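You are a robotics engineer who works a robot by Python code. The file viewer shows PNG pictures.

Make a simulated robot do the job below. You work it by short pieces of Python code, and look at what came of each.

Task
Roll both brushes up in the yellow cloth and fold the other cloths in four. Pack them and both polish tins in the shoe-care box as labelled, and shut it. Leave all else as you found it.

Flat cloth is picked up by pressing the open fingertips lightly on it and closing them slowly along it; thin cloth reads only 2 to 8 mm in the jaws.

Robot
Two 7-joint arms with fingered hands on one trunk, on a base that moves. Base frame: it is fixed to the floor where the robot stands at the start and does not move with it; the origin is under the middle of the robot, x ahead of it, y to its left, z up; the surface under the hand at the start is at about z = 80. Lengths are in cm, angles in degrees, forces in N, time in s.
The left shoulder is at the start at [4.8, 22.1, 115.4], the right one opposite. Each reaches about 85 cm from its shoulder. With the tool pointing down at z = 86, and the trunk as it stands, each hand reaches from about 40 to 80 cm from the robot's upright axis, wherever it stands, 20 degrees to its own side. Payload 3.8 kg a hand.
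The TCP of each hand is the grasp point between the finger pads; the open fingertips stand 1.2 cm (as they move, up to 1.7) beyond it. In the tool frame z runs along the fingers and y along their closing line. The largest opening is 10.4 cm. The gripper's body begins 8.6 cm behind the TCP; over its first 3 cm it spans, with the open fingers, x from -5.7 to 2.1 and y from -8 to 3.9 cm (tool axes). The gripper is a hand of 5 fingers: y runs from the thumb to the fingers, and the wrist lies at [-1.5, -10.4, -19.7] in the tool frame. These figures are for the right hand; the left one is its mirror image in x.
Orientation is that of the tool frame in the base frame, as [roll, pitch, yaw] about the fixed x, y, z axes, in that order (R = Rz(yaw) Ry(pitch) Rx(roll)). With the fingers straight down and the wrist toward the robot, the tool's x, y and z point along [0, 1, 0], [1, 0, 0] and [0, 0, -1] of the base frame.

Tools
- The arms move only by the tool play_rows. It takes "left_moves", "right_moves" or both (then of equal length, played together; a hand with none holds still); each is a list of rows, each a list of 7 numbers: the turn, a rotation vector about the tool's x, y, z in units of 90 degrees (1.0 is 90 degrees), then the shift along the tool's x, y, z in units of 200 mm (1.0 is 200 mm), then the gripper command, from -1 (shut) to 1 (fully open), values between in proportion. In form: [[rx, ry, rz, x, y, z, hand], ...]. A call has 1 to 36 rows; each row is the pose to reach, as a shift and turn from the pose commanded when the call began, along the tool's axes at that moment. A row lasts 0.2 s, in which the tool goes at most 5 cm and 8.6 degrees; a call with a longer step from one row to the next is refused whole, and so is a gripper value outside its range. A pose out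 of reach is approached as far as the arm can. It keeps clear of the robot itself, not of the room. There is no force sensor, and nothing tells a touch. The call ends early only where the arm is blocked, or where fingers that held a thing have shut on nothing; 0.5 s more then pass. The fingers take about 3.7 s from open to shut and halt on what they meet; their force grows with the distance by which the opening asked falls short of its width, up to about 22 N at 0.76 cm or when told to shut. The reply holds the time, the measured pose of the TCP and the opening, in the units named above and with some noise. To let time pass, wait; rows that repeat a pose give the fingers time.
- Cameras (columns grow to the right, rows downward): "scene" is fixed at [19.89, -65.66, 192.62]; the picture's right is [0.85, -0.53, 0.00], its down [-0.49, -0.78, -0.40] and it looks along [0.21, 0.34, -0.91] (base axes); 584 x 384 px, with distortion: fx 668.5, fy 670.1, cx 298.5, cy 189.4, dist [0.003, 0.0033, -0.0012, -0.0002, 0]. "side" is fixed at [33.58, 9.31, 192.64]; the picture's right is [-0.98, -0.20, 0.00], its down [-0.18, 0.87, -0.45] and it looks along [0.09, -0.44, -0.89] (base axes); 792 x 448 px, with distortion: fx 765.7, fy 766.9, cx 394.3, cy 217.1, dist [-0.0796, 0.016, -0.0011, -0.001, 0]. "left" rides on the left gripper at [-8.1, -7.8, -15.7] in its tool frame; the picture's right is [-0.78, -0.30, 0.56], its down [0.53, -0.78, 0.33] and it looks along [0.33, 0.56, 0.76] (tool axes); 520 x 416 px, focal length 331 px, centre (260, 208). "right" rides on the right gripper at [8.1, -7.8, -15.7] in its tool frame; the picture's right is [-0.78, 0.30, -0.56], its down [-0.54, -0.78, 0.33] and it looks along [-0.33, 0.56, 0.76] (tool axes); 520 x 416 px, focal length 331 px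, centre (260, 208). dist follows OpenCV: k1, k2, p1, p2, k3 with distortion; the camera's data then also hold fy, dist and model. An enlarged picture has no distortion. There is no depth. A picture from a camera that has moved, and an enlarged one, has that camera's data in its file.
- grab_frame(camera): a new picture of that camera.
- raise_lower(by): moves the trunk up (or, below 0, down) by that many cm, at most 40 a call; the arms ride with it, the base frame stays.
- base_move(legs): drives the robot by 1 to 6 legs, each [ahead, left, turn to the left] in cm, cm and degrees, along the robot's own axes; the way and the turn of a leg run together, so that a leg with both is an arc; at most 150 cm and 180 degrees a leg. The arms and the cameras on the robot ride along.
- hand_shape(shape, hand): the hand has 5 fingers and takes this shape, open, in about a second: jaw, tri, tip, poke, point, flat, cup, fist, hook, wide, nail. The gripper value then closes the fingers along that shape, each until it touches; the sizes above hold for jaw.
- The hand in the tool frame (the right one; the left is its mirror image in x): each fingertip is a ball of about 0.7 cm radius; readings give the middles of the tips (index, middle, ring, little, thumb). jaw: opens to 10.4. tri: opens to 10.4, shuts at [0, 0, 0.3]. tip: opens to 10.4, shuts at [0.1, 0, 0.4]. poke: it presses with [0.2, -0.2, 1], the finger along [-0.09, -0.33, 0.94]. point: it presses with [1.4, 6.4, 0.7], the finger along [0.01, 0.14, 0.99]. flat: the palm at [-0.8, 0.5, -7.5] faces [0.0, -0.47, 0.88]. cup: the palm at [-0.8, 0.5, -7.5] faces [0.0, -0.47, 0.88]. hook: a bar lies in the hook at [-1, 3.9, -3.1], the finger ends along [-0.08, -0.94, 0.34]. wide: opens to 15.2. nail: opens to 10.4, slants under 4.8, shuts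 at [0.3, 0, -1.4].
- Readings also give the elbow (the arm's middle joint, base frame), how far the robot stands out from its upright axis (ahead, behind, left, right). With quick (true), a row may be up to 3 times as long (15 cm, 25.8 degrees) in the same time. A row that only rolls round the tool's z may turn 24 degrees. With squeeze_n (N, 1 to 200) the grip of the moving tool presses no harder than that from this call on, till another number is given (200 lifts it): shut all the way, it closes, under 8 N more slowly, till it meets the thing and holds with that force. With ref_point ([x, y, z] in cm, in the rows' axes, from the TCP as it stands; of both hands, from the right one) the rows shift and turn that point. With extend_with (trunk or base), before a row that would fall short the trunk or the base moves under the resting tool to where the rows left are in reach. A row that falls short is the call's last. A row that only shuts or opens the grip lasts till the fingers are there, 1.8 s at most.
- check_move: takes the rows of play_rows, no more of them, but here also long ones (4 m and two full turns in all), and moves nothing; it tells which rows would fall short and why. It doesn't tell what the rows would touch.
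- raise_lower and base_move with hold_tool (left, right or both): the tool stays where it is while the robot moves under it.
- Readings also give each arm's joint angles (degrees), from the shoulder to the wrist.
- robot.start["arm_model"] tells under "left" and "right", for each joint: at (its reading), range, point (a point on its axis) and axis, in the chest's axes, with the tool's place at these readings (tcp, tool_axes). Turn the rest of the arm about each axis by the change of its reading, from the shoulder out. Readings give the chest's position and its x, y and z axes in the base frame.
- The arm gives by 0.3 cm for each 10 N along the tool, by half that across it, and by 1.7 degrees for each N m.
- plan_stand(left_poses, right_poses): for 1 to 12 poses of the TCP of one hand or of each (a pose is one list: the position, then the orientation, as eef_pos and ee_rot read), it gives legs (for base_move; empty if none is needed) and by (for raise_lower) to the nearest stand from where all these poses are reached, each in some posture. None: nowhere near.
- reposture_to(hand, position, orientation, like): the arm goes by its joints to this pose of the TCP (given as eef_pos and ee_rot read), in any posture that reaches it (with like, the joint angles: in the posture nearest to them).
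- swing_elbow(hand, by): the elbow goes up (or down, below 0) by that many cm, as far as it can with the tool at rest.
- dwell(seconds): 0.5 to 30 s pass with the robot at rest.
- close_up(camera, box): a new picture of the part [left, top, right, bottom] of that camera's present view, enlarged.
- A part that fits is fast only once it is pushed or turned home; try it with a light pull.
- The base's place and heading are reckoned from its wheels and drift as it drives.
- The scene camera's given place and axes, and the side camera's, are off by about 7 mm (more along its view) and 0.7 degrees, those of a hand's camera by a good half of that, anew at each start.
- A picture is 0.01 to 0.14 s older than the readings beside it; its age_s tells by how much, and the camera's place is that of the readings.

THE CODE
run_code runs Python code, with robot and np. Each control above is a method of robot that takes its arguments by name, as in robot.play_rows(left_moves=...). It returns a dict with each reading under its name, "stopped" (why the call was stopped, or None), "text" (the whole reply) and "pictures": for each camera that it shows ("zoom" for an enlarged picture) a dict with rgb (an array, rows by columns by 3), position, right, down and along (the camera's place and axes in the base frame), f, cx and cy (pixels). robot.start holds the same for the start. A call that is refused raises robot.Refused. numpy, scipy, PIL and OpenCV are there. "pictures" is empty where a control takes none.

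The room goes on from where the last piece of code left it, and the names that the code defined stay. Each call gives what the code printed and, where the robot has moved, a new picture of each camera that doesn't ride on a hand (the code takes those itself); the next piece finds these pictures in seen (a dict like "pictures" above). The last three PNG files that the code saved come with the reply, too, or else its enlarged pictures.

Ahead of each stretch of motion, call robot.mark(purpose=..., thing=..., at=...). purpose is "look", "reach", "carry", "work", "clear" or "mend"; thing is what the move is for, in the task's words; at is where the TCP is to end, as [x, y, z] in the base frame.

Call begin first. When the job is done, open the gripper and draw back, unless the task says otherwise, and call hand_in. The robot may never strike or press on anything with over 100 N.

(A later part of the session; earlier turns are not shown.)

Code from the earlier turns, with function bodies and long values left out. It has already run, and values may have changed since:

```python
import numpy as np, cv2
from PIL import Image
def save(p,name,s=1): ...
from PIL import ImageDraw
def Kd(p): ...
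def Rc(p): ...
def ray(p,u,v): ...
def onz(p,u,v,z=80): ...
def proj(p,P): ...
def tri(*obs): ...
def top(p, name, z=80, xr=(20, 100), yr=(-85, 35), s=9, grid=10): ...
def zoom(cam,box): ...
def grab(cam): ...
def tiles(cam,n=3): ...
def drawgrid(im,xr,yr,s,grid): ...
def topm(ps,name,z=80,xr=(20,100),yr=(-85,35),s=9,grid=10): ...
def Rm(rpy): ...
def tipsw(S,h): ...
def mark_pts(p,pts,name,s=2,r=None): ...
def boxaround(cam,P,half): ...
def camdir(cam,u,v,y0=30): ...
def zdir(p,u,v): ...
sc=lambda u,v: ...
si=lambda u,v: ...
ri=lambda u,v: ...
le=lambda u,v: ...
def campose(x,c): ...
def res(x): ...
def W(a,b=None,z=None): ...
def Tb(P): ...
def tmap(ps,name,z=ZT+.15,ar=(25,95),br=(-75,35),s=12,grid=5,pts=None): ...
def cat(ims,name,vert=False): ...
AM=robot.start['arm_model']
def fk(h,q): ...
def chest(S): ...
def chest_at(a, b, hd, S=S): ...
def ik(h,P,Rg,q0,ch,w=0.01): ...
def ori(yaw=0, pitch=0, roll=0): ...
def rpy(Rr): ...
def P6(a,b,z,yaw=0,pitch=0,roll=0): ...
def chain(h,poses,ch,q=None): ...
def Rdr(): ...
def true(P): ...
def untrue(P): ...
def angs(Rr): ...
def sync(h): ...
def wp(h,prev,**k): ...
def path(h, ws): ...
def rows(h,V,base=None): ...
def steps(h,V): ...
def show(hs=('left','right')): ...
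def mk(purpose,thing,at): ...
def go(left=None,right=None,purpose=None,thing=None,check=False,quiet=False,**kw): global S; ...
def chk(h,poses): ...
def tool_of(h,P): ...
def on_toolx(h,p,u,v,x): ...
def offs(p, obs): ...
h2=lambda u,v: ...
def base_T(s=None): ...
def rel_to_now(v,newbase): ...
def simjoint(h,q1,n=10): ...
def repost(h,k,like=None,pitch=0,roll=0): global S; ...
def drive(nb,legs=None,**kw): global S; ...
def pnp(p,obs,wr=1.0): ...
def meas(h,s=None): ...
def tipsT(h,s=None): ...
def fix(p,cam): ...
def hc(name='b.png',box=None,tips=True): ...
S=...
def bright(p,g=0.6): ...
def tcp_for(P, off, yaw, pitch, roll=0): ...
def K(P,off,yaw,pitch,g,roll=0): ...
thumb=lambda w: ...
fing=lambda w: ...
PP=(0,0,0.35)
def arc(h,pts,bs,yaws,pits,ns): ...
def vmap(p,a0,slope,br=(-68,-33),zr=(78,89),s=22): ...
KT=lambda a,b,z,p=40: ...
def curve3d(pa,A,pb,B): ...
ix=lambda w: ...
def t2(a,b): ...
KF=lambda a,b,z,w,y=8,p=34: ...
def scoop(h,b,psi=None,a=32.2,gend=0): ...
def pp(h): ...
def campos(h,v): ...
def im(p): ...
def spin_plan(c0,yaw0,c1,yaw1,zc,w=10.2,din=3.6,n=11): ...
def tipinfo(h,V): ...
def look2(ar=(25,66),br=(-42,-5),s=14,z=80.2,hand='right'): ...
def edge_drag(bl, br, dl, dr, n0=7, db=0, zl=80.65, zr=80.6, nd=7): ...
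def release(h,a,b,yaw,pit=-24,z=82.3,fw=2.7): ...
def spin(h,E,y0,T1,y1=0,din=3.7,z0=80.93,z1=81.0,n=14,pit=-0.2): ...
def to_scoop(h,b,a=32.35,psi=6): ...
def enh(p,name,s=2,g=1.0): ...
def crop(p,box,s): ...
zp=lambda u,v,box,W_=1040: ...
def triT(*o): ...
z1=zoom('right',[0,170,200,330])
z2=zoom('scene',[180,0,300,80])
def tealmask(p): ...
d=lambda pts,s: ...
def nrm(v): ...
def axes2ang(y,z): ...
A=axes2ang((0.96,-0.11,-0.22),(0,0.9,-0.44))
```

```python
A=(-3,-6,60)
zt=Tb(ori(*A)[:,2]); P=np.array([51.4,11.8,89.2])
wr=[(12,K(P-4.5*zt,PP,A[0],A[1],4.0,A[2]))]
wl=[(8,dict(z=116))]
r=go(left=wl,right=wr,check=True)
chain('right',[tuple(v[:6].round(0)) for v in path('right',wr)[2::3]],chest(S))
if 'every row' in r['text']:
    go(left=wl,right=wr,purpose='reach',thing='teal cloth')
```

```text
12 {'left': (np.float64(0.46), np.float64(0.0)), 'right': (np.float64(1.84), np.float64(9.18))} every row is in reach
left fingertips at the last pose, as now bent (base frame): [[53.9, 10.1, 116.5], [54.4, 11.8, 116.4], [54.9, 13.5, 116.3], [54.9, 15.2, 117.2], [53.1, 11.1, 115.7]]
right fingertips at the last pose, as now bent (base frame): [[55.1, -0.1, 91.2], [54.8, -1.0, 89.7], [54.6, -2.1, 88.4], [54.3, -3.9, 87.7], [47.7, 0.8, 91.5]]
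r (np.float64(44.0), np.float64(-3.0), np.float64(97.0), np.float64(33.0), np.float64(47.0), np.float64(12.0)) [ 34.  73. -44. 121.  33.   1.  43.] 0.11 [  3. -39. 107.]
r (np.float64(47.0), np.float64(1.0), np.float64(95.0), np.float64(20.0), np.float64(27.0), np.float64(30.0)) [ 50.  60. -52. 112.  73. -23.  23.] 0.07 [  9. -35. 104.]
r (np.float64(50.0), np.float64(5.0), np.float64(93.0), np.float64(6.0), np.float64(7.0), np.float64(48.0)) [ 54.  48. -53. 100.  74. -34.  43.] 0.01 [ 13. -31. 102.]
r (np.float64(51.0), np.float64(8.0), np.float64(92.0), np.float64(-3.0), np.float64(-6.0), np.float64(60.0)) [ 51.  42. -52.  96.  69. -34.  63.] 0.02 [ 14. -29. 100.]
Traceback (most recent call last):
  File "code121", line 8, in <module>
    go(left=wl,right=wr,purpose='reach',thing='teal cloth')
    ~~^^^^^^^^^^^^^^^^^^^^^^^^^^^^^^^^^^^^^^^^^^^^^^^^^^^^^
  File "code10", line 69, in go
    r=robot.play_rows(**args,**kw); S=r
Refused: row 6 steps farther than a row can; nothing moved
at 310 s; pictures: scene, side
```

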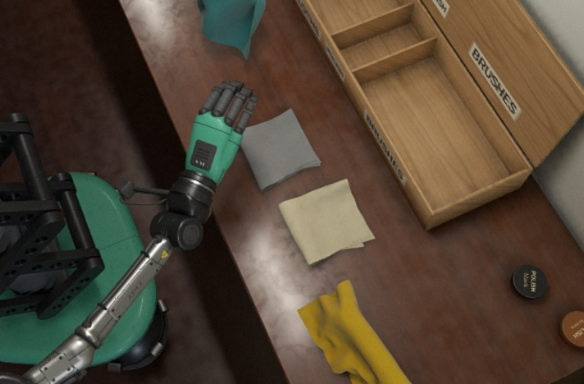

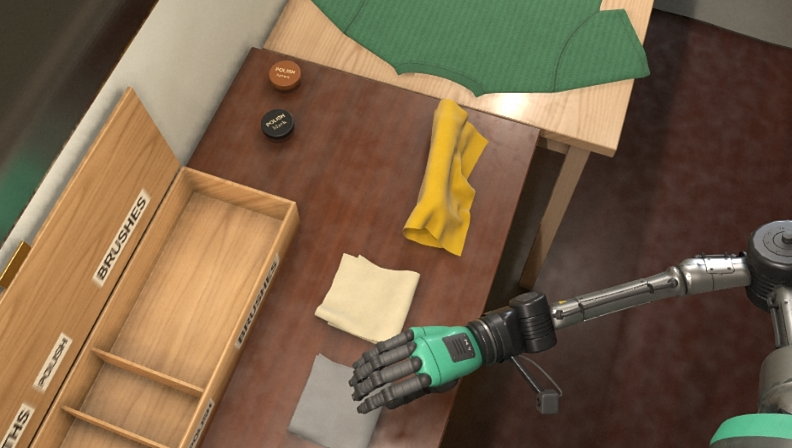

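```python
wr=[(14,K(P-4.5*zt,PP,A[0],A[1],4.0,A[2]))]
go(left=wl,right=wr,purpose='reach',thing='teal cloth')
pr=grab('right');save(pr,'right.png',2)
z2=zoom('scene',[190,0,310,100]);enh(z2,'z2.png',1.5,0.8)
```

```text
left meas [ 51.05  19.23 116.01 -19.76  49.8   -0.31] w 0.81 cmd [ 51.  19. 116. -20.  50.   0.   0.] q [100  56 -83 122  16 -48  78]
right meas [51.4   7.83 91.6  -2.87 -6.19 59.87] w 4.02 cmd [51.43  7.59 91.61 -3.   -6.   60.    4.  ] q [ 105   45 -124   96   68    1  101]
at 314 s; pictures: scene, side, right.png, z2.png
```

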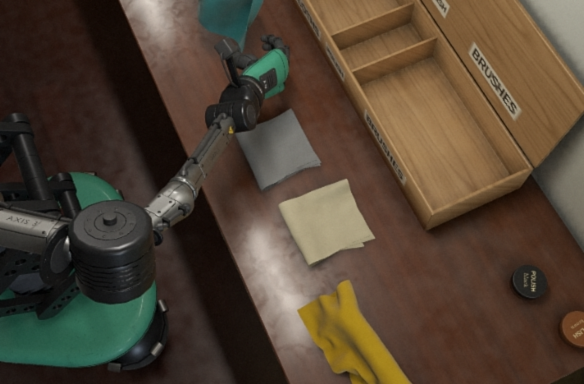

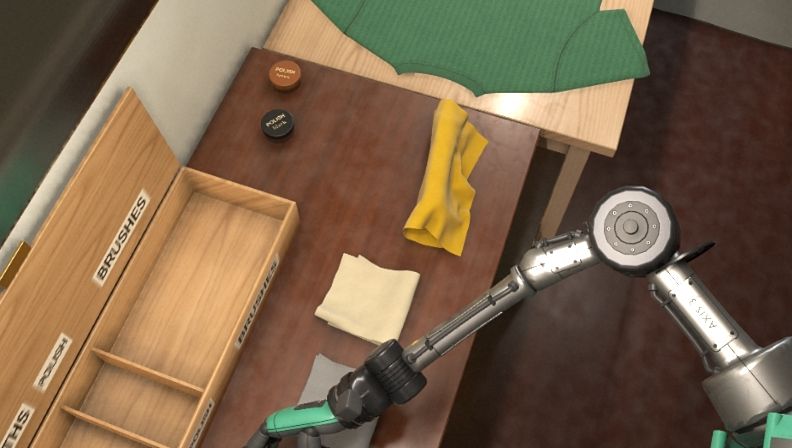

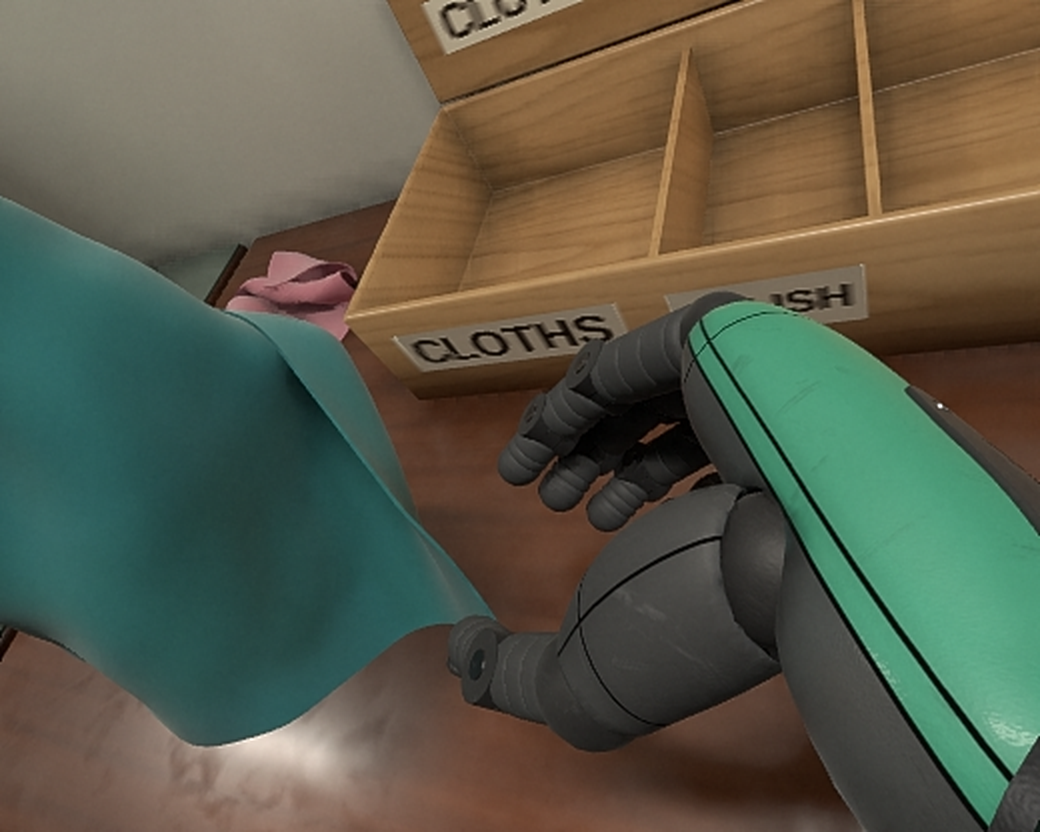

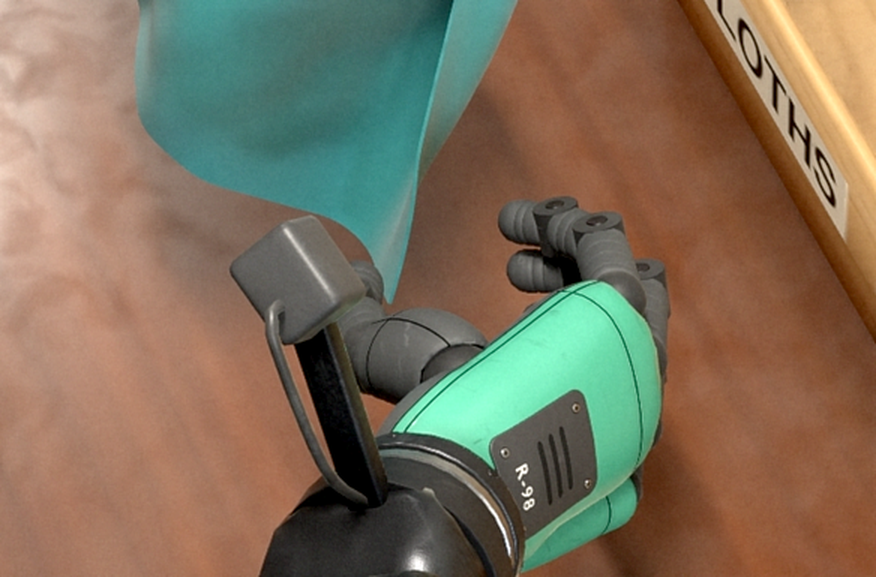

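```python
pr=grab('right');z2=zoom('scene',[190,0,310,100]);z1=zoom('right',[130,220,290,348]);enh(z1,'z1.png',2,0.8)
E1=curve3d(pr,d([(487,605),(450,560),(412,518),(370,470),(320,405),(270,340)],2),z2,d([(390,303),(402,270),(413,225),(418,170),(432,90),(452,0)],1.5))
E2=curve3d(pr,d([(445,624),(415,630),(370,662),(290,722),(205,745)],2),z2,d([(390,303),(375,262),(355,232),(320,216),(270,200),(215,187),(170,160),(140,120),(135,70)],1.5))
Q=mark_pts if False else None
I=Image.fromarray(pr['rgb']).resize((1040,832));D=ImageDraw.Draw(I)
for q in [(50.8,9.5,88.1),tuple(P)]:
    u,v=proj(pr,W(np.array([q])))[0]*2; D.ellipse([u-4,v-4,u+4,v+4],outline=(255,0,0))
I.save('right.png')
print(tipsT('right').round(1))
```

```text
(243.25, 302.25) [50.8 10.8 87.5] [0.01, 0.01] [266. 184.]
(224.75, 279.75) [51.9 12.  88.7] [0.01, 0.01] [276. 142.]
(205.75, 258.75) [52.5 12.4 90.9] [0.0, 0.0] [280. 104.]
(184.75, 234.75) [53.5 13.5 92.4] [0.01, 0.01] [288.  60.]
(159.75, 202.25) [54.5 14.1 94.9] [0.01, 0.01] [299.  10.]
(134.75, 169.75) [53.6 11.5 99. ] [0.22, 0.22] [301.  -0.]
(222.25, 311.75) [51.2 15.4 83. ] [0.01, 0.01] [245. 167.]
(207.25, 314.75) [50.3 15.3 85.1] [0.01, 0.01] [226. 150.]
(184.75, 330.75) [48.6 16.1 86.3] [0.0, 0.0] [187. 135.]
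(144.75, 360.75) [ 44.3  -8.8 115.3] [0.0, 0.0] [257. 194.]
(102.25, 372.25) [ 44.8  -7.3 112.7] [0.0, 0.0] [259. 201.]
[[54.1  8.3 91.6]
 [53.9  7.5 90.2]
 [53.9  6.4 88.9]
 [53.8  4.5 88.1]
 [48.6  8.2 91.8]]
at 314 s; pictures: z1.png, right.png
```

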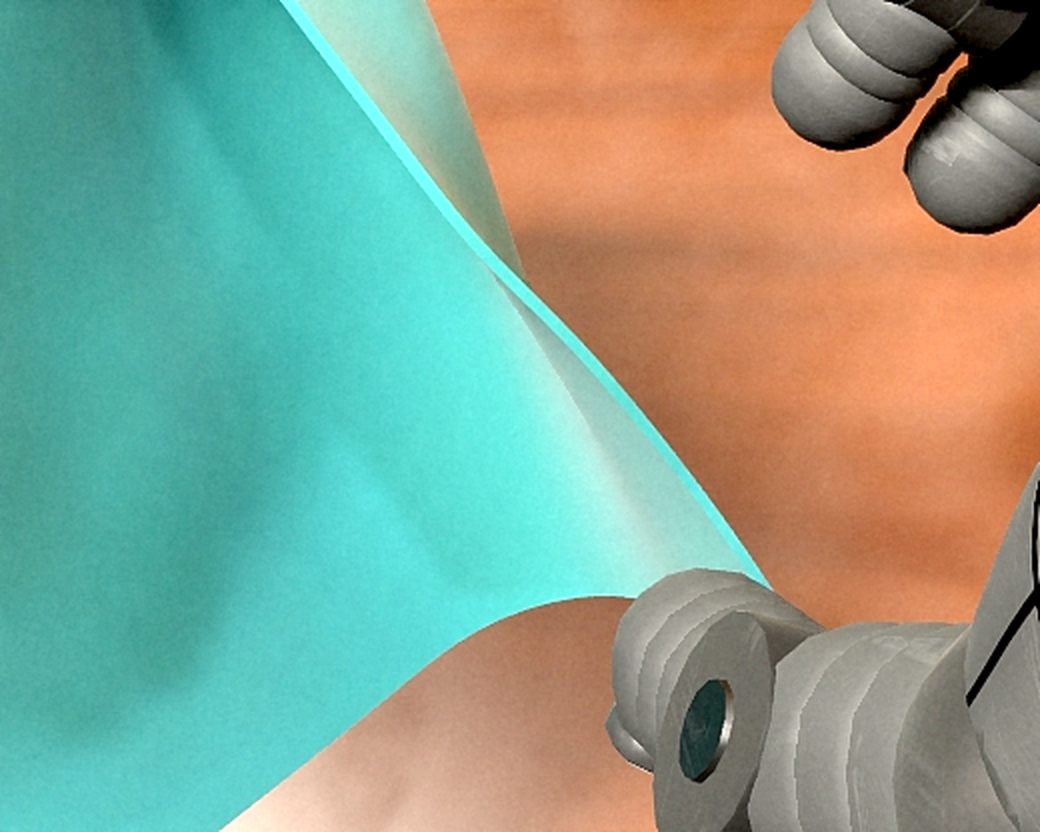

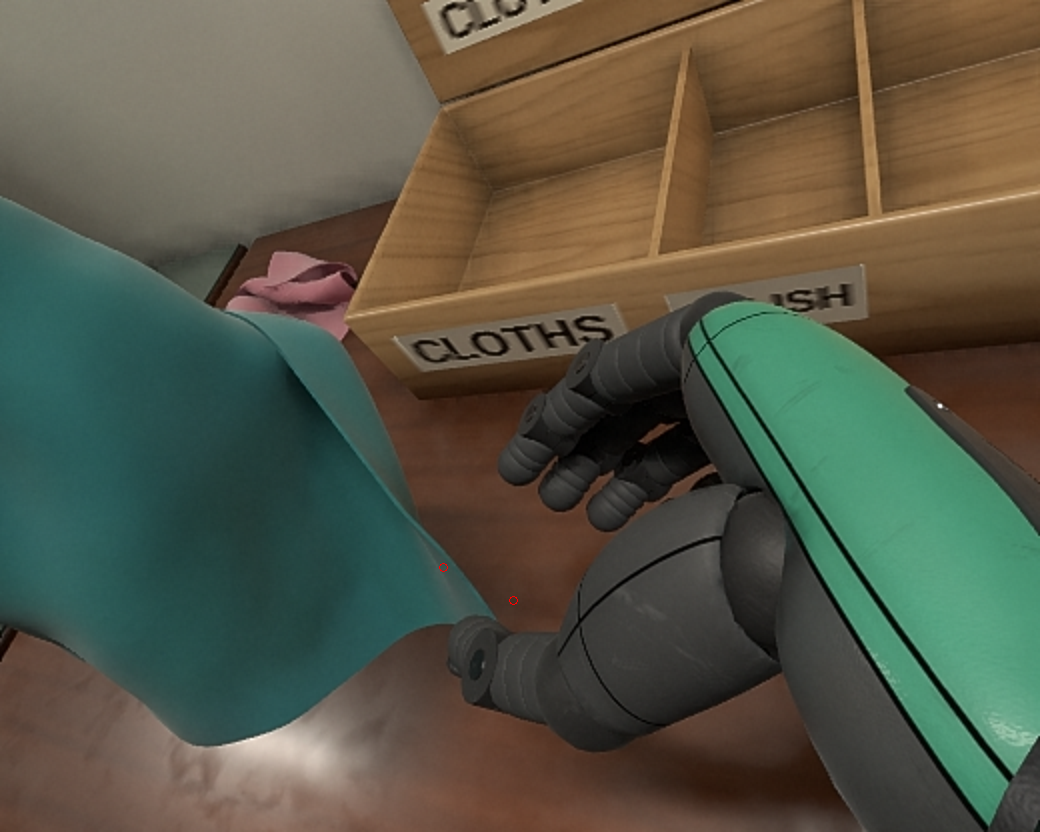

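```python
o_old=campos('right',np.array([42.03,-5.86,98,42.37,59.9,-0.2,6]))+np.array([0,0,3.0])
old=np.array([(50.8,9.5,85.1),(51,9.5,86.2),(51.5,10,87.3),(52.1,10.6,88.5),(52.7,11.3,90),(53.8,12.5,92.1)])+np.array([0,0,3.0])
cur=np.array(d([(530,670),(487,605),(450,560),(412,518),(370,470),(320,405),(270,340)],2)); cur=np.vstack([np.linspace(cur[i],cur[i+1],30) for i in range(len(cur)-1)])
for q in old:
    r_=nrm(q-o_old); ts=np.linspace(-4,4,81); C=q+ts[:,None]*r_; uv=proj(pr,W(C)); dd=np.linalg.norm(uv[:,None]-cur[None],axis=2).min(1); i=dd.argmin(); print(C[i].round(1),ts[i].round(1),dd[i].round(1),(uv[i]*2).round())
print(Tb(ray(z2,*d([(390,303)],1.5)[0])[0]),Tb(ray(z2,*d([(390,303)],1.5)[0])[1]), Tb(onz(z2,*d([(390,303)],1.5)[0],88.1)),Tb(onz(z2,*d([(390,303)],1.5)[0],87)))
```

```text
[48.5  7.7 89.3] -3.2 2.3 [534. 669.]
[48.5  7.6 90.4] -3.4 0.4 [523. 659.]
[49.5  8.4 91.2] -2.7 0.3 [491. 612.]
[50.3  9.2 92.2] -2.4 0.4 [458. 570.]
[51.1 10.  93.5] -2.1 0.3 [416. 523.]
[52.5 11.5 95.4] -1.7 0.3 [353. 447.]
[ 28.39179328 -62.06203697 192.24061125] [ 0.16792276  0.55879029 -0.81213014] [49.92476921  9.59244218 88.1       ] [50.15221433 10.3493028  87.        ]
at 314 s; pictures: none, as the robot has not moved
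```

```python
print(proj(pr,W(np.array([[49.9,9.6,88.1]])))*2)
P=np.array([50.7,11.9,89.1])
go(right=[(4,K(P,PP,A[0],A[1],3.6,A[2]))],purpose='reach',thing='teal cloth')
pr=grab('right');z2=zoom('scene',[190,0,310,100]);z1=zoom('right',[130,190,330,350]);enh(z1,'z1.png',2,0.8);enh(z2,'z2.png',1.5,0.8)
```

```text
[[504.86330101 626.88810176]]
right meas [50.74 11.79 89.42 -2.94 -6.09 59.85] w 3.6 cmd [50.7  11.6  89.27 -3.   -6.   60.    3.6 ] q [  86   44 -102   95   54   -9  103]
at 316 s; pictures: scene, side, z1.png, z2.png
```

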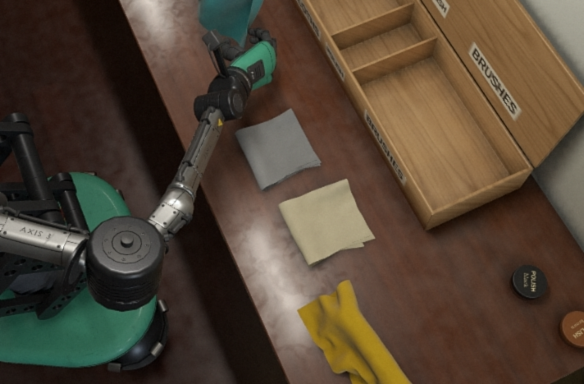

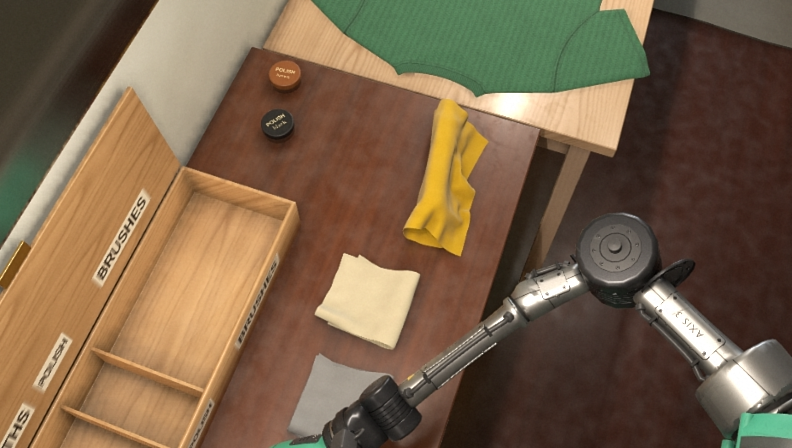

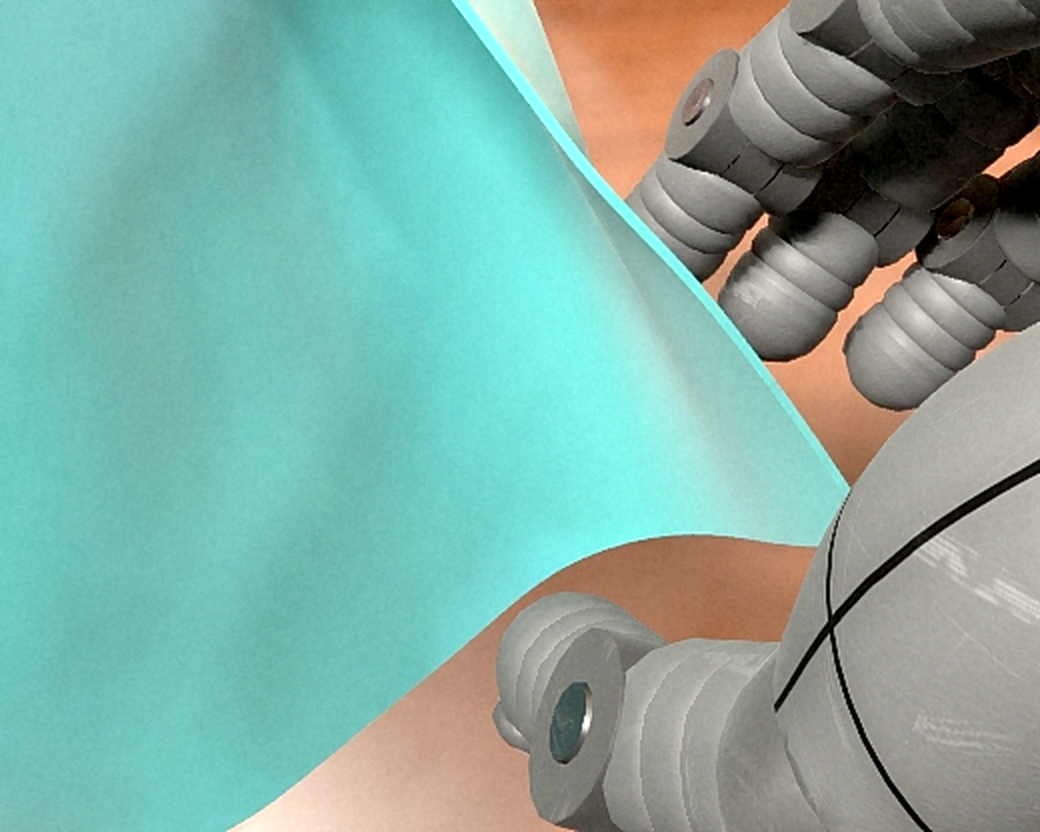

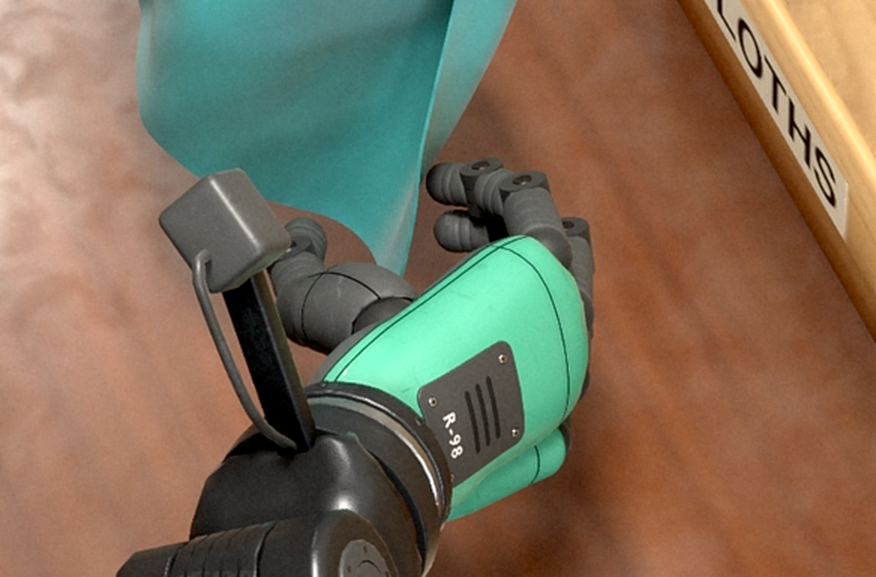

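```python
pprev=dict(pr); pprev['position']=np.array(pr['position'])+W(np.array([51.4,7.83,91.6])-np.array([50.74,11.79,89.42]))
E1=curve3d(z1,d([(845,485),(780,395),(700,290),(620,205),(560,135),(460,0)],2),pprev,d([(530,670),(487,605),(450,560),(412,518),(370,470),(320,405),(270,340)],2))
v=meas('right');R_=ori(*v[3:6])
print([(R_.T@W(e-v[:3])).round(1) for e in E1])
```

```text
(422.25, 242.25) [50.1  9.6 89.4] [0.0, 0.0] [244. 304.]
(389.75, 197.25) [50.6 10.  90.5] [0.01, 0.01] [232. 289.]
(349.75, 144.75) [51.1 10.4 91.8] [0.0, 0.0] [218. 273.]
(309.75, 102.25) [51.7 11.1 92.4] [0.0, 0.0] [206. 259.]
(279.75, 67.25) [52.2 11.6 93.1] [0.01, 0.01] [196. 248.]
(229.75, -0.25) [52.8 12.  94.6] [0.0, 0.0] [178. 227.]
[array([-1.2, -0.5, -1.8]), array([ 0. , -0.1, -2.1]), array([ 1.4,  0.2, -2.4]), array([ 2.4,  0.7, -2.1]), array([ 3.2,  1. , -2. ]), array([ 4.8,  1.5, -2.4])]
at 316 s; pictures: none, as the robot has not moved
```

```python
go(right=[(7,dict(g=0)),(1,dict(g=0))],purpose='reach',thing='teal cloth',squeeze_n=15)
z1=zoom('right',[130,190,330,350]);enh(z1,'z1.png',2,0.8)
wr=[(14,dict(a=50,b=7,z=113,yaw=20,pitch=30,roll=0))]
wl=[(7,dict(a=50,b=27,z=109,yaw=-25)),(7,dict(a=49,b=26,z=98,yaw=-35,pitch=40))]
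VL=path('left',wl);VR=path('right',wr)
print([round(float(np.linalg.norm(campos('left',a)-campos('right',b))),1) for a,b in zip(VL,VR)],np.linalg.norm(VL[:,:3]-VR[:,:3],axis=1).round(1))
r=go(left=wl,right=wr,check=True)
chain('right',[tuple(float(x) for x in v[:6].round(0)) for v in VR[1::3]],chest(S))
```

```text
right meas [50.73 11.78 89.38 -2.94 -6.09 59.85] w 0.66 cmd [50.7  11.6  89.27 -3.   -6.   60.    0.  ] q [  86   44 -102   95   54   -9  103]
[23.5, 22.8, 22.3, 22.1, 22.0, 22.1, 22.0, 21.9, 22.3, 23.0, 23.8, 24.6, 25.4, 26.0] [26.5 25.1 23.6 22.3 21.2 20.3 19.4 18.6 18.4 18.8 19.9 21.4 22.9 24.2]
14 {'left': (np.float64(1.9), np.float64(2.61)), 'right': (np.float64(2.15), np.float64(6.24))} every row is in reach
left fingertips at the last pose, as now bent (base frame): [[52.5, 17.1, 98.3], [53.5, 18.6, 98.3], [54.3, 20.1, 98.2], [55.0, 21.7, 99.3], [51.9, 18.3, 97.7]]
right fingertips at the last pose, as now bent (base frame): [[50.7, 0.3, 112.9], [50.9, -1.3, 112.9], [51.0, -3.0, 112.8], [50.9, -4.6, 114.1], [49.6, -0.5, 112.5]]
r (51.0, 11.0, 92.0, -1.0, -2.0, 54.0) [  94.   43. -105.   96.   57.  -13.   98.] 0.01 [ 20. -29. 113.]
r (50.0, 10.0, 97.0, 4.0, 6.0, 41.0) [ 105.   45. -108.  103.   60.  -23.   89.] 0.01 [ 19. -30. 117.]
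r (50.0, 9.0, 103.0, 11.0, 15.0, 25.0) [ 116.   45. -109.  107.   60.  -33.   79.] 0.01 [ 19. -30. 122.]
r (50.0, 8.0, 109.0, 16.0, 24.0, 10.0) [ 124.   44. -108.  112.   54.  -43.   76.] 0.01 [ 18. -30. 125.]
r (50.0, 7.0, 113.0, 20.0, 30.0, 0.0) [ 129.   44. -108.  115.   49.  -48.   74.] 0.0 [ 17. -30. 126.]
at 320 s; pictures: scene, side, z1.png
```

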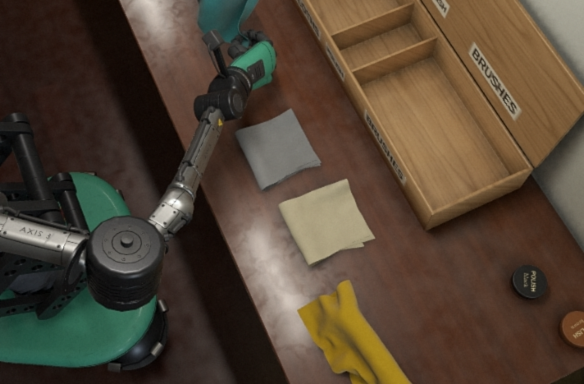

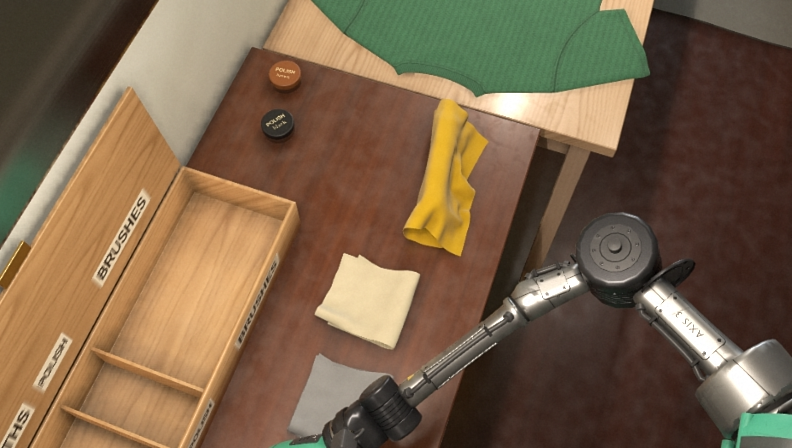

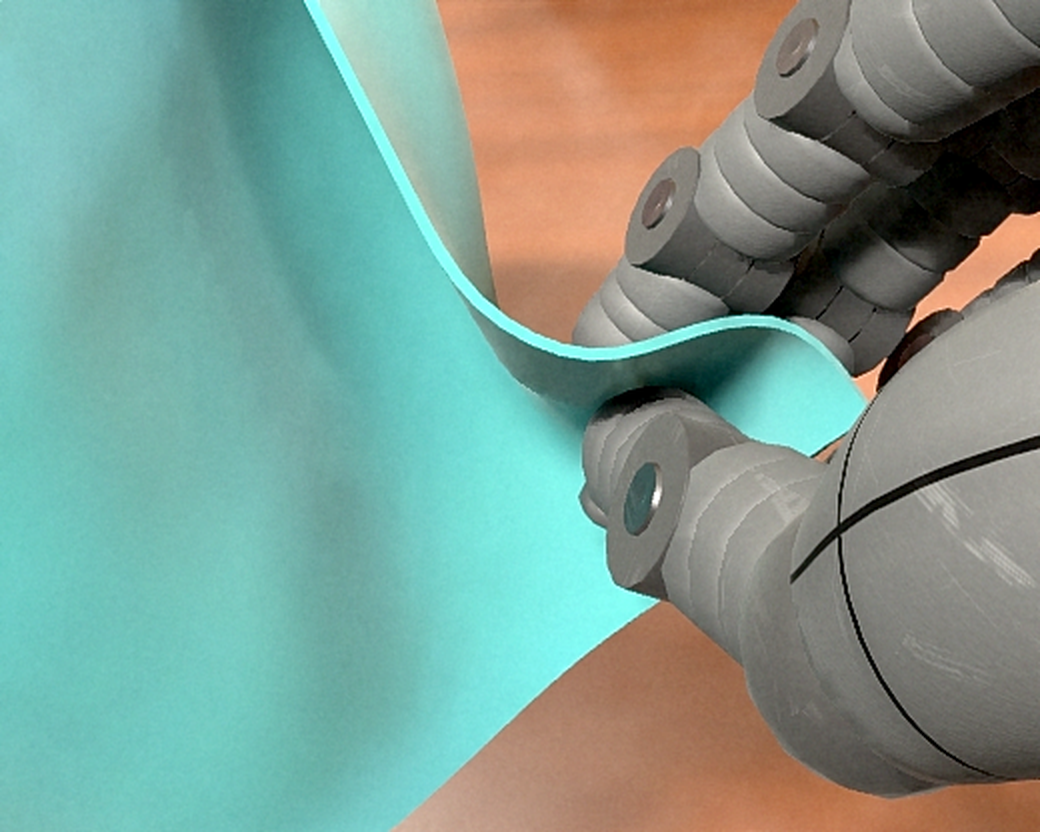

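```python
wr=[(14,dict(a=50,b=7,z=114,yaw=20,pitch=30,roll=0))]
wl=[(7,dict(a=50,b=26,z=108,yaw=-25,pitch=38)),(7,dict(a=49,b=23,z=96.5,yaw=-35,pitch=22,g=0)),(3,dict(a=48.5,b=24,z=96.5,g=1.7)),(4,dict(a=46,b=28,z=98,yaw=-42,pitch=24,g=4)),(6,dict(a=43,b=29,z=94,yaw=-52,pitch=50,g=4))]
VL=path('left',wl);VR=path('right',wr); print(np.linalg.norm(VL[:14,:3]-VR[:,:3],axis=1).round(1),VL[:,6].round(1))
r=go(left=wl,right=wr,check=True)
if 'every row' in r['text']:
    go(left=wl,right=wr,purpose='work',thing='teal cloth')
```

```text
[26.3 24.7 22.9 21.3 19.9 18.8 17.9 17.1 17.  17.7 19.2 20.9 22.6 23.7] [0.  0.  0.  0.  0.  0.  0.  0.  0.  0.  0.  0.  0.  0.  0.3 1.  1.7 2.4 3.1 3.7 4.  4.  4.  4.  4.  4.  4. ]
27 {'left': (np.float64(2.27), np.float64(6.01)), 'right': (np.float64(2.24), np.float64(6.24))} every row is in reach
left fingertips at the last pose, as now bent (base frame): [[46.5, 20.9, 94.4], [47.8, 22.0, 94.4], [49.1, 23.2, 94.3], [50.1, 24.7, 95.2], [46.4, 22.1, 93.7]]
right fingertips at the last pose, as now bent (base frame): [[50.7, 0.3, 113.9], [50.9, -1.3, 113.9], [51.0, -3.0, 113.8], [50.9, -4.6, 115.1], [49.6, -0.5, 113.5]]
left meas [ 42.98  29.27  93.98 -51.82  50.1    0.16] w 3.84 cmd [ 43.  29.  94. -52.  50.   0.   4.] q [  18   69  -28  111  165  -22 -103]
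right meas [ 50.     7.21 114.13  20.08  30.     0.23] w 0.63 cmd [ 50.   7. 114.  20.  30.   0.   0.] q [ 135   46 -114  116   52  -44   75]
at 326 s; pictures: scene, side
```

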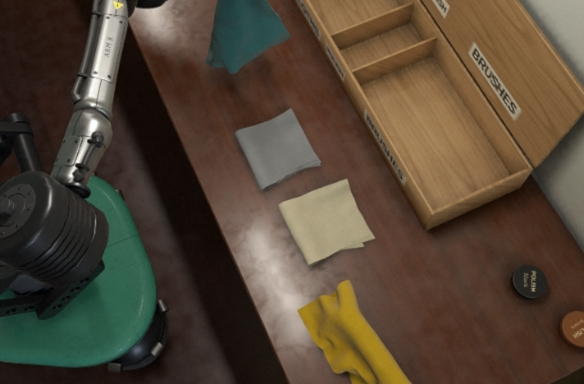

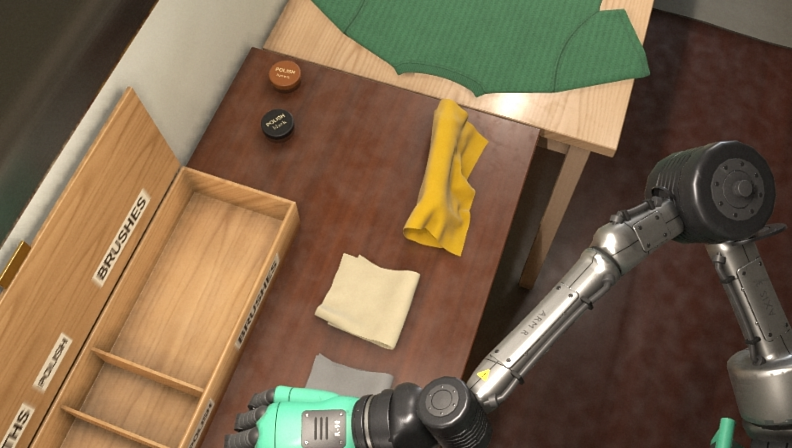

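```python
import time
time.sleep(1.0)
hc('hc.png'); p1=grab('scene');z2=zoom('scene',[150,0,330,130]);enh(z2,'z2.png',1.6,0.8)
pl=grab('left');enh(pl,'left.png',2,0.8)
```

```text
at 329 s; pictures: hc.png, z2.png, left.png
```

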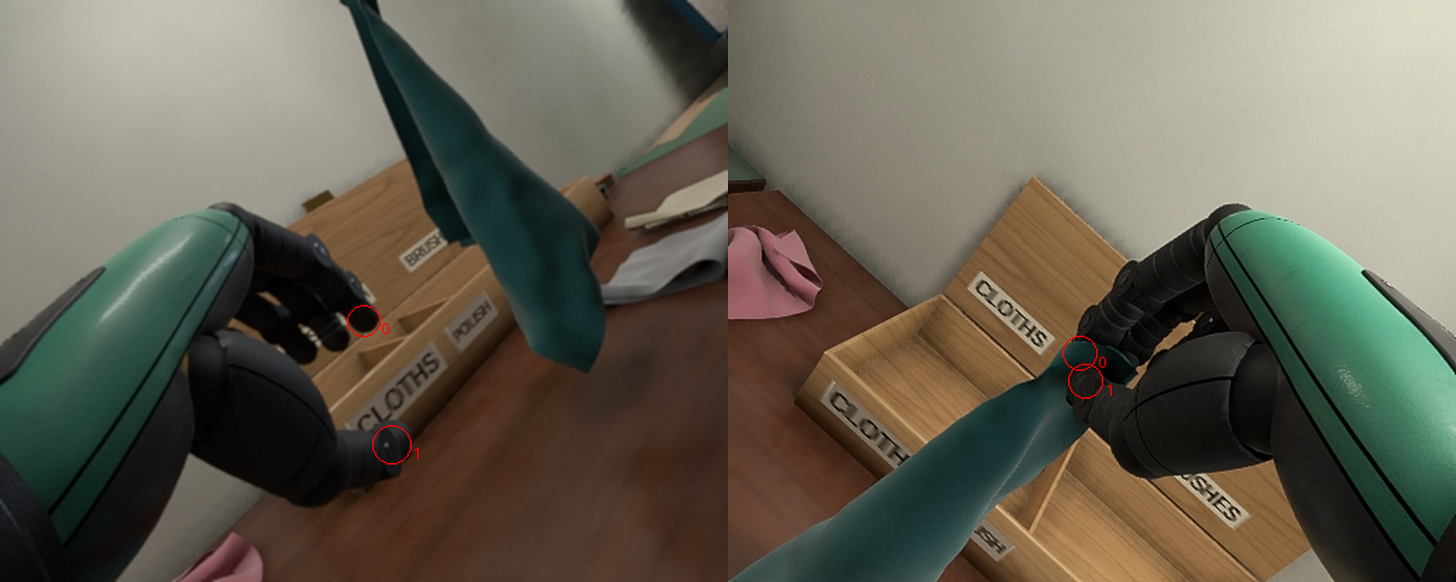

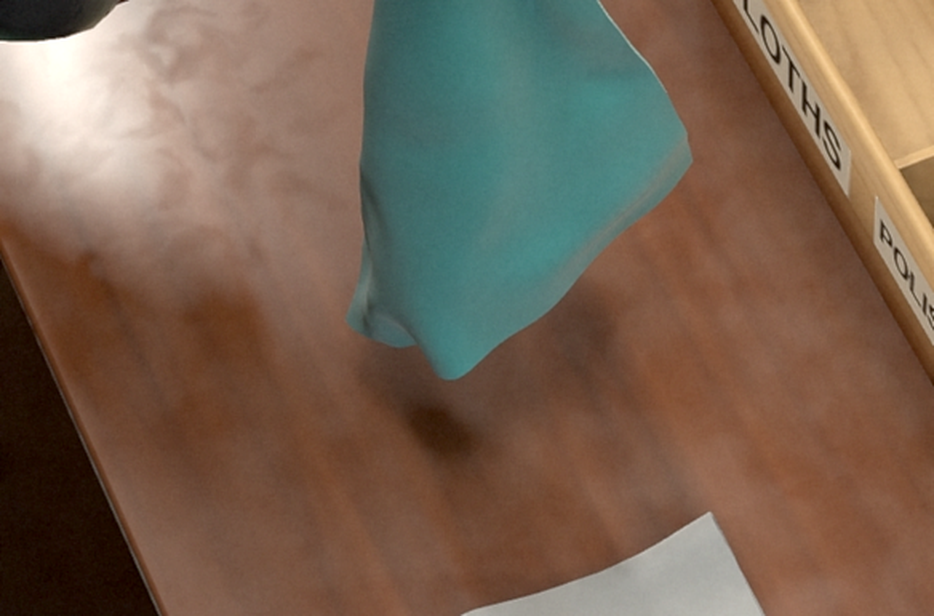

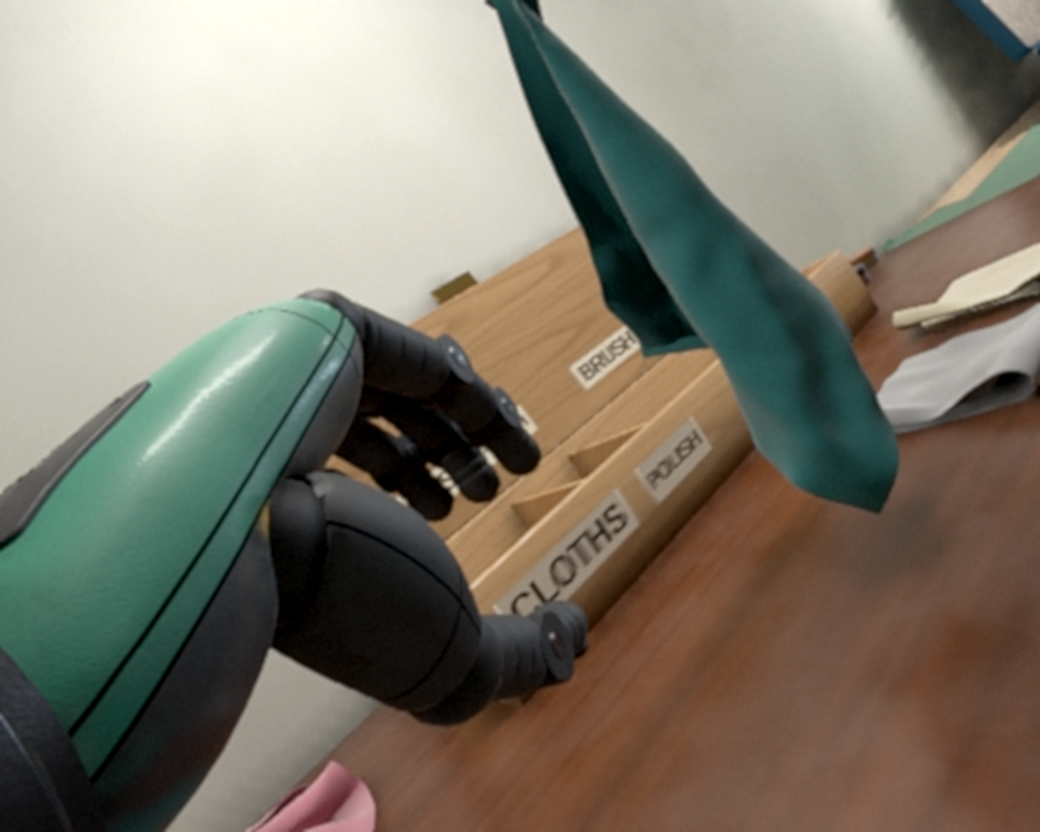

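```python
pl=grab('left');z2=zoom('scene',[180,0,300,80]);enh(z2,'z2.png',1.6,0.8)
z1=zoom('left',[240,60,490,260]);enh(z1,'z1.png',2,0.6)
z3=zoom('side',[150,380,330,448]);enh(z3,'z3.png',1,0.8)
print(AM['left']['range'],AM['right']['range'])
```

```text
[[-66.0, 170.0], [-23.0, 147.0], [-147.0, 147.0], [2.0, 144.0], [-164.0, 164.0], [-115.0, 115.0], [-172.0, 172.0]] [[-66.0, 170.0], [-23.0, 147.0], [-147.0, 147.0], [2.0, 144.0], [-164.0, 164.0], [-115.0, 115.0], [-172.0, 172.0]]
at 331 s; pictures: z2.png, z1.png, z3.png
```

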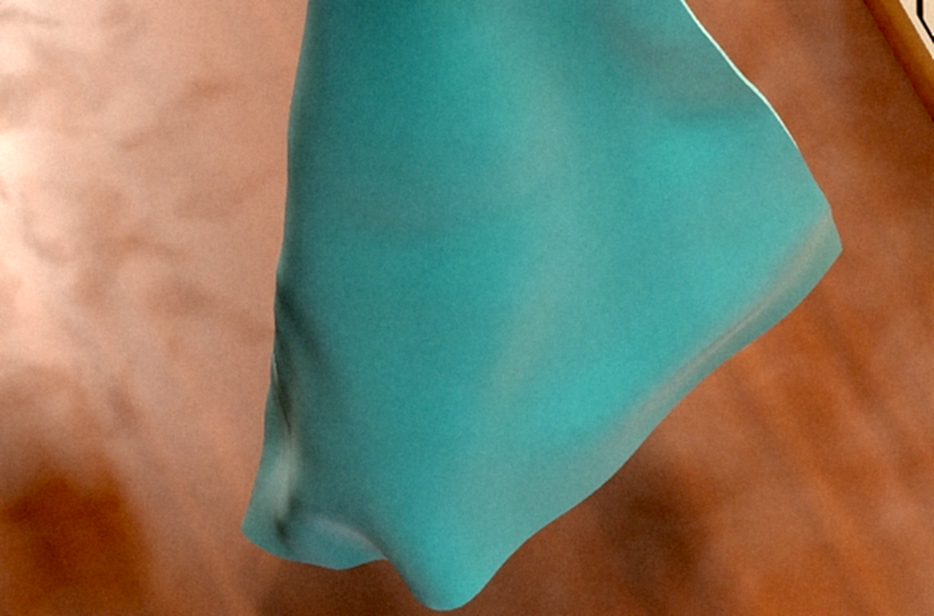

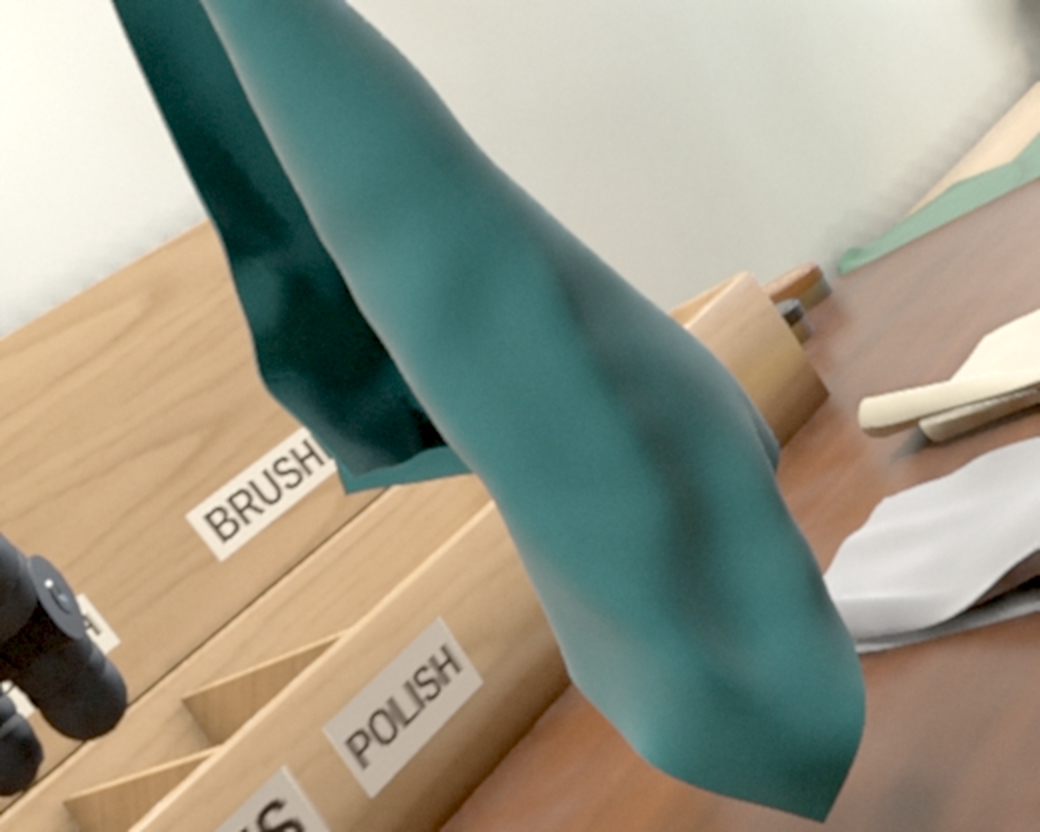

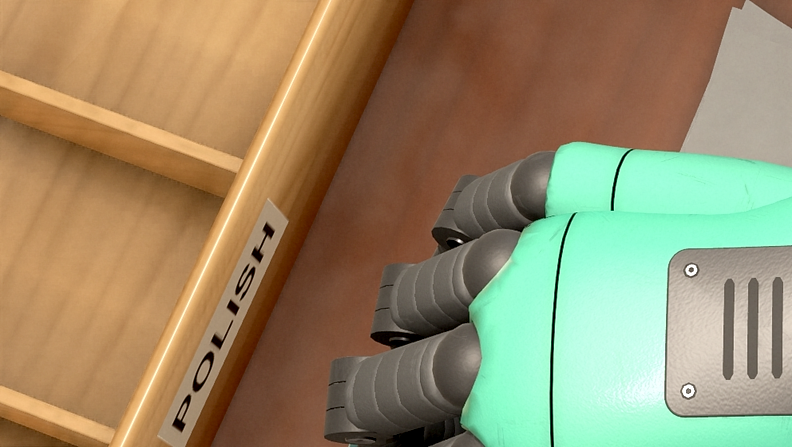

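```python
print('far corner',triT((z1,*d([(345,493)],2)[0]),(z2,*d([(842,250)],1.6)[0])))
print('low',triT((z1,*d([(826,822)],2)[0]),(z2,*d([(243,530)],1.6)[0])))
Ea=curve3d(z1,d([(335,458),(300,420),(262,372),(225,250),(170,120)],2),z2,d([(842,250),(830,205),(795,145),(760,92),(690,0)],1.6))
Eb=curve3d(z1,d([(400,482),(465,474)],2),z2,d([(842,250),(790,310),(700,385),(620,470),(530,540)],1.6))
for q in [(352,477),(400,462),(445,447)]:
    o,r_=ray(z1,*d([q],2)[0]); print([Tb(o+t*r_).round(1) for t in (30,34,38)])
```

```text
far corner (array([58.3,  6.4, 93.4]), [0.13, 0.13])
low (array([44.6, 12.8, 82.8]), [0.59, 0.59])
(167.25, 228.75) [58.   6.3 94.6] [0.01, 0.01] [521. 137.]
(149.75, 209.75) [57.6  7.  96.2] [0.01, 0.01] [501.  98.]
(130.75, 185.75) [56.9  7.8 98.1] [0.01, 0.01] [473.  55.]
(112.25, 124.75) [ 55.6   7.5 101.7] [0.0, 0.0] [438.   9.]
(84.75, 59.75) [ 54.9   6.1 105.2] [0.78, 0.78] [431.  -0.]
(199.75, 240.75) [56.7  5.8 92.8] [0.01, 0.01] [498. 189.]
(232.25, 236.75) [54.7  5.4 92.1] [0.01, 0.01] [454. 227.]
[array([47.4, 16.6, 95.2]), array([50.2, 13.8, 94.8]), array([53. , 11. , 94.4])]
[array([46.6, 15.9, 94.9]), array([49.4, 13. , 94.5]), array([52.1, 10.1, 94. ])]
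[array([45.9, 15.3, 94.7]), array([48.6, 12.3, 94.2]), array([51.2,  9.4, 93.7])]
at 331 s; pictures: none, as the robot has not moved
```

```python
wr=[(13,dict(a=48,b=7,z=115,yaw=100,pitch=25))]
r=go(right=wr,check=True)
chain('right',[tuple(float(x) for x in v[:6].round(0)) for v in path('right',wr)[3::3]],chest(S))
r2=go(left=[(16,dict(a=46,b=22,z=95,yaw=0,pitch=0,roll=-62))],check=True)
```

```text
13 {'right': (np.float64(0.21), np.float64(7.7))} every row is in reach
right fingertips at the last pose, as now bent (base frame): [[47.2, 0.7, 114.8], [48.8, 0.7, 114.7], [50.5, 0.4, 114.8], [52.1, 0.2, 116.1], [47.8, -0.5, 114.6]]
r (49.0, 7.0, 114.0, 41.0, 29.0, 0.0) [ 130.   50. -110.  109.   81.  -27.   34.] 0.07 [ 15. -32. 126.]
r (49.0, 7.0, 115.0, 64.0, 27.0, 0.0) [108.  48. -83.  92. 121. -44. -26.] 0.06 [ 18. -31. 120.]
r (48.0, 7.0, 115.0, 85.0, 26.0, 0.0) [102.  39. -74.  75. 136. -65. -51.] 0.03 [ 21. -27. 118.]
r (48.0, 7.0, 115.0, 100.0, 25.0, 0.0) [102.  28. -73.  57. 140. -84. -65.] 0.03 [ 24. -22. 118.]
16 {'left': (np.float64(0.6), np.float64(6.36))} every row is in reach
left fingertips at the last pose, as now bent (base frame): [[51.3, 13.8, 95.2], [51.4, 14.6, 93.7], [51.6, 15.7, 92.5], [52.0, 17.5, 91.6], [45.9, 14.9, 94.7]]
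at 331 s; pictures: scene, side
```

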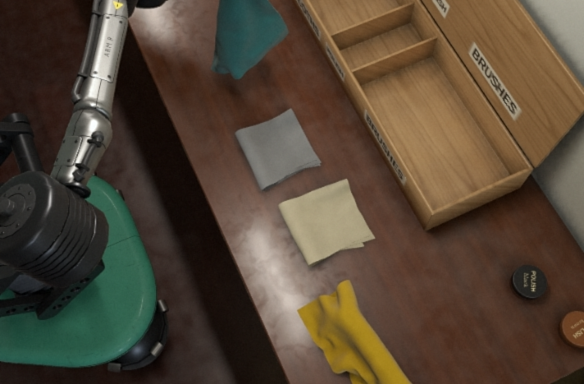

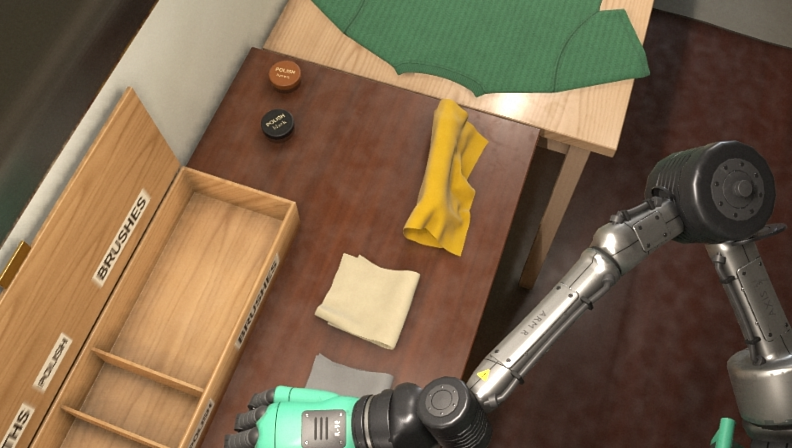

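```python
wr=[(14,dict(a=47,b=7,z=115,yaw=100,pitch=25))]
go(right=wr,purpose='work',thing='teal cloth')
```

```text
right meas [ 47.04   7.2  115.1  100.1   25.2    0.  ] w 0.63 cmd [ 47.   7. 115. 100.  25.   0.   0.] q [103  33 -75  64 143 -82 -65]
at 334 s; pictures: scene, side
```

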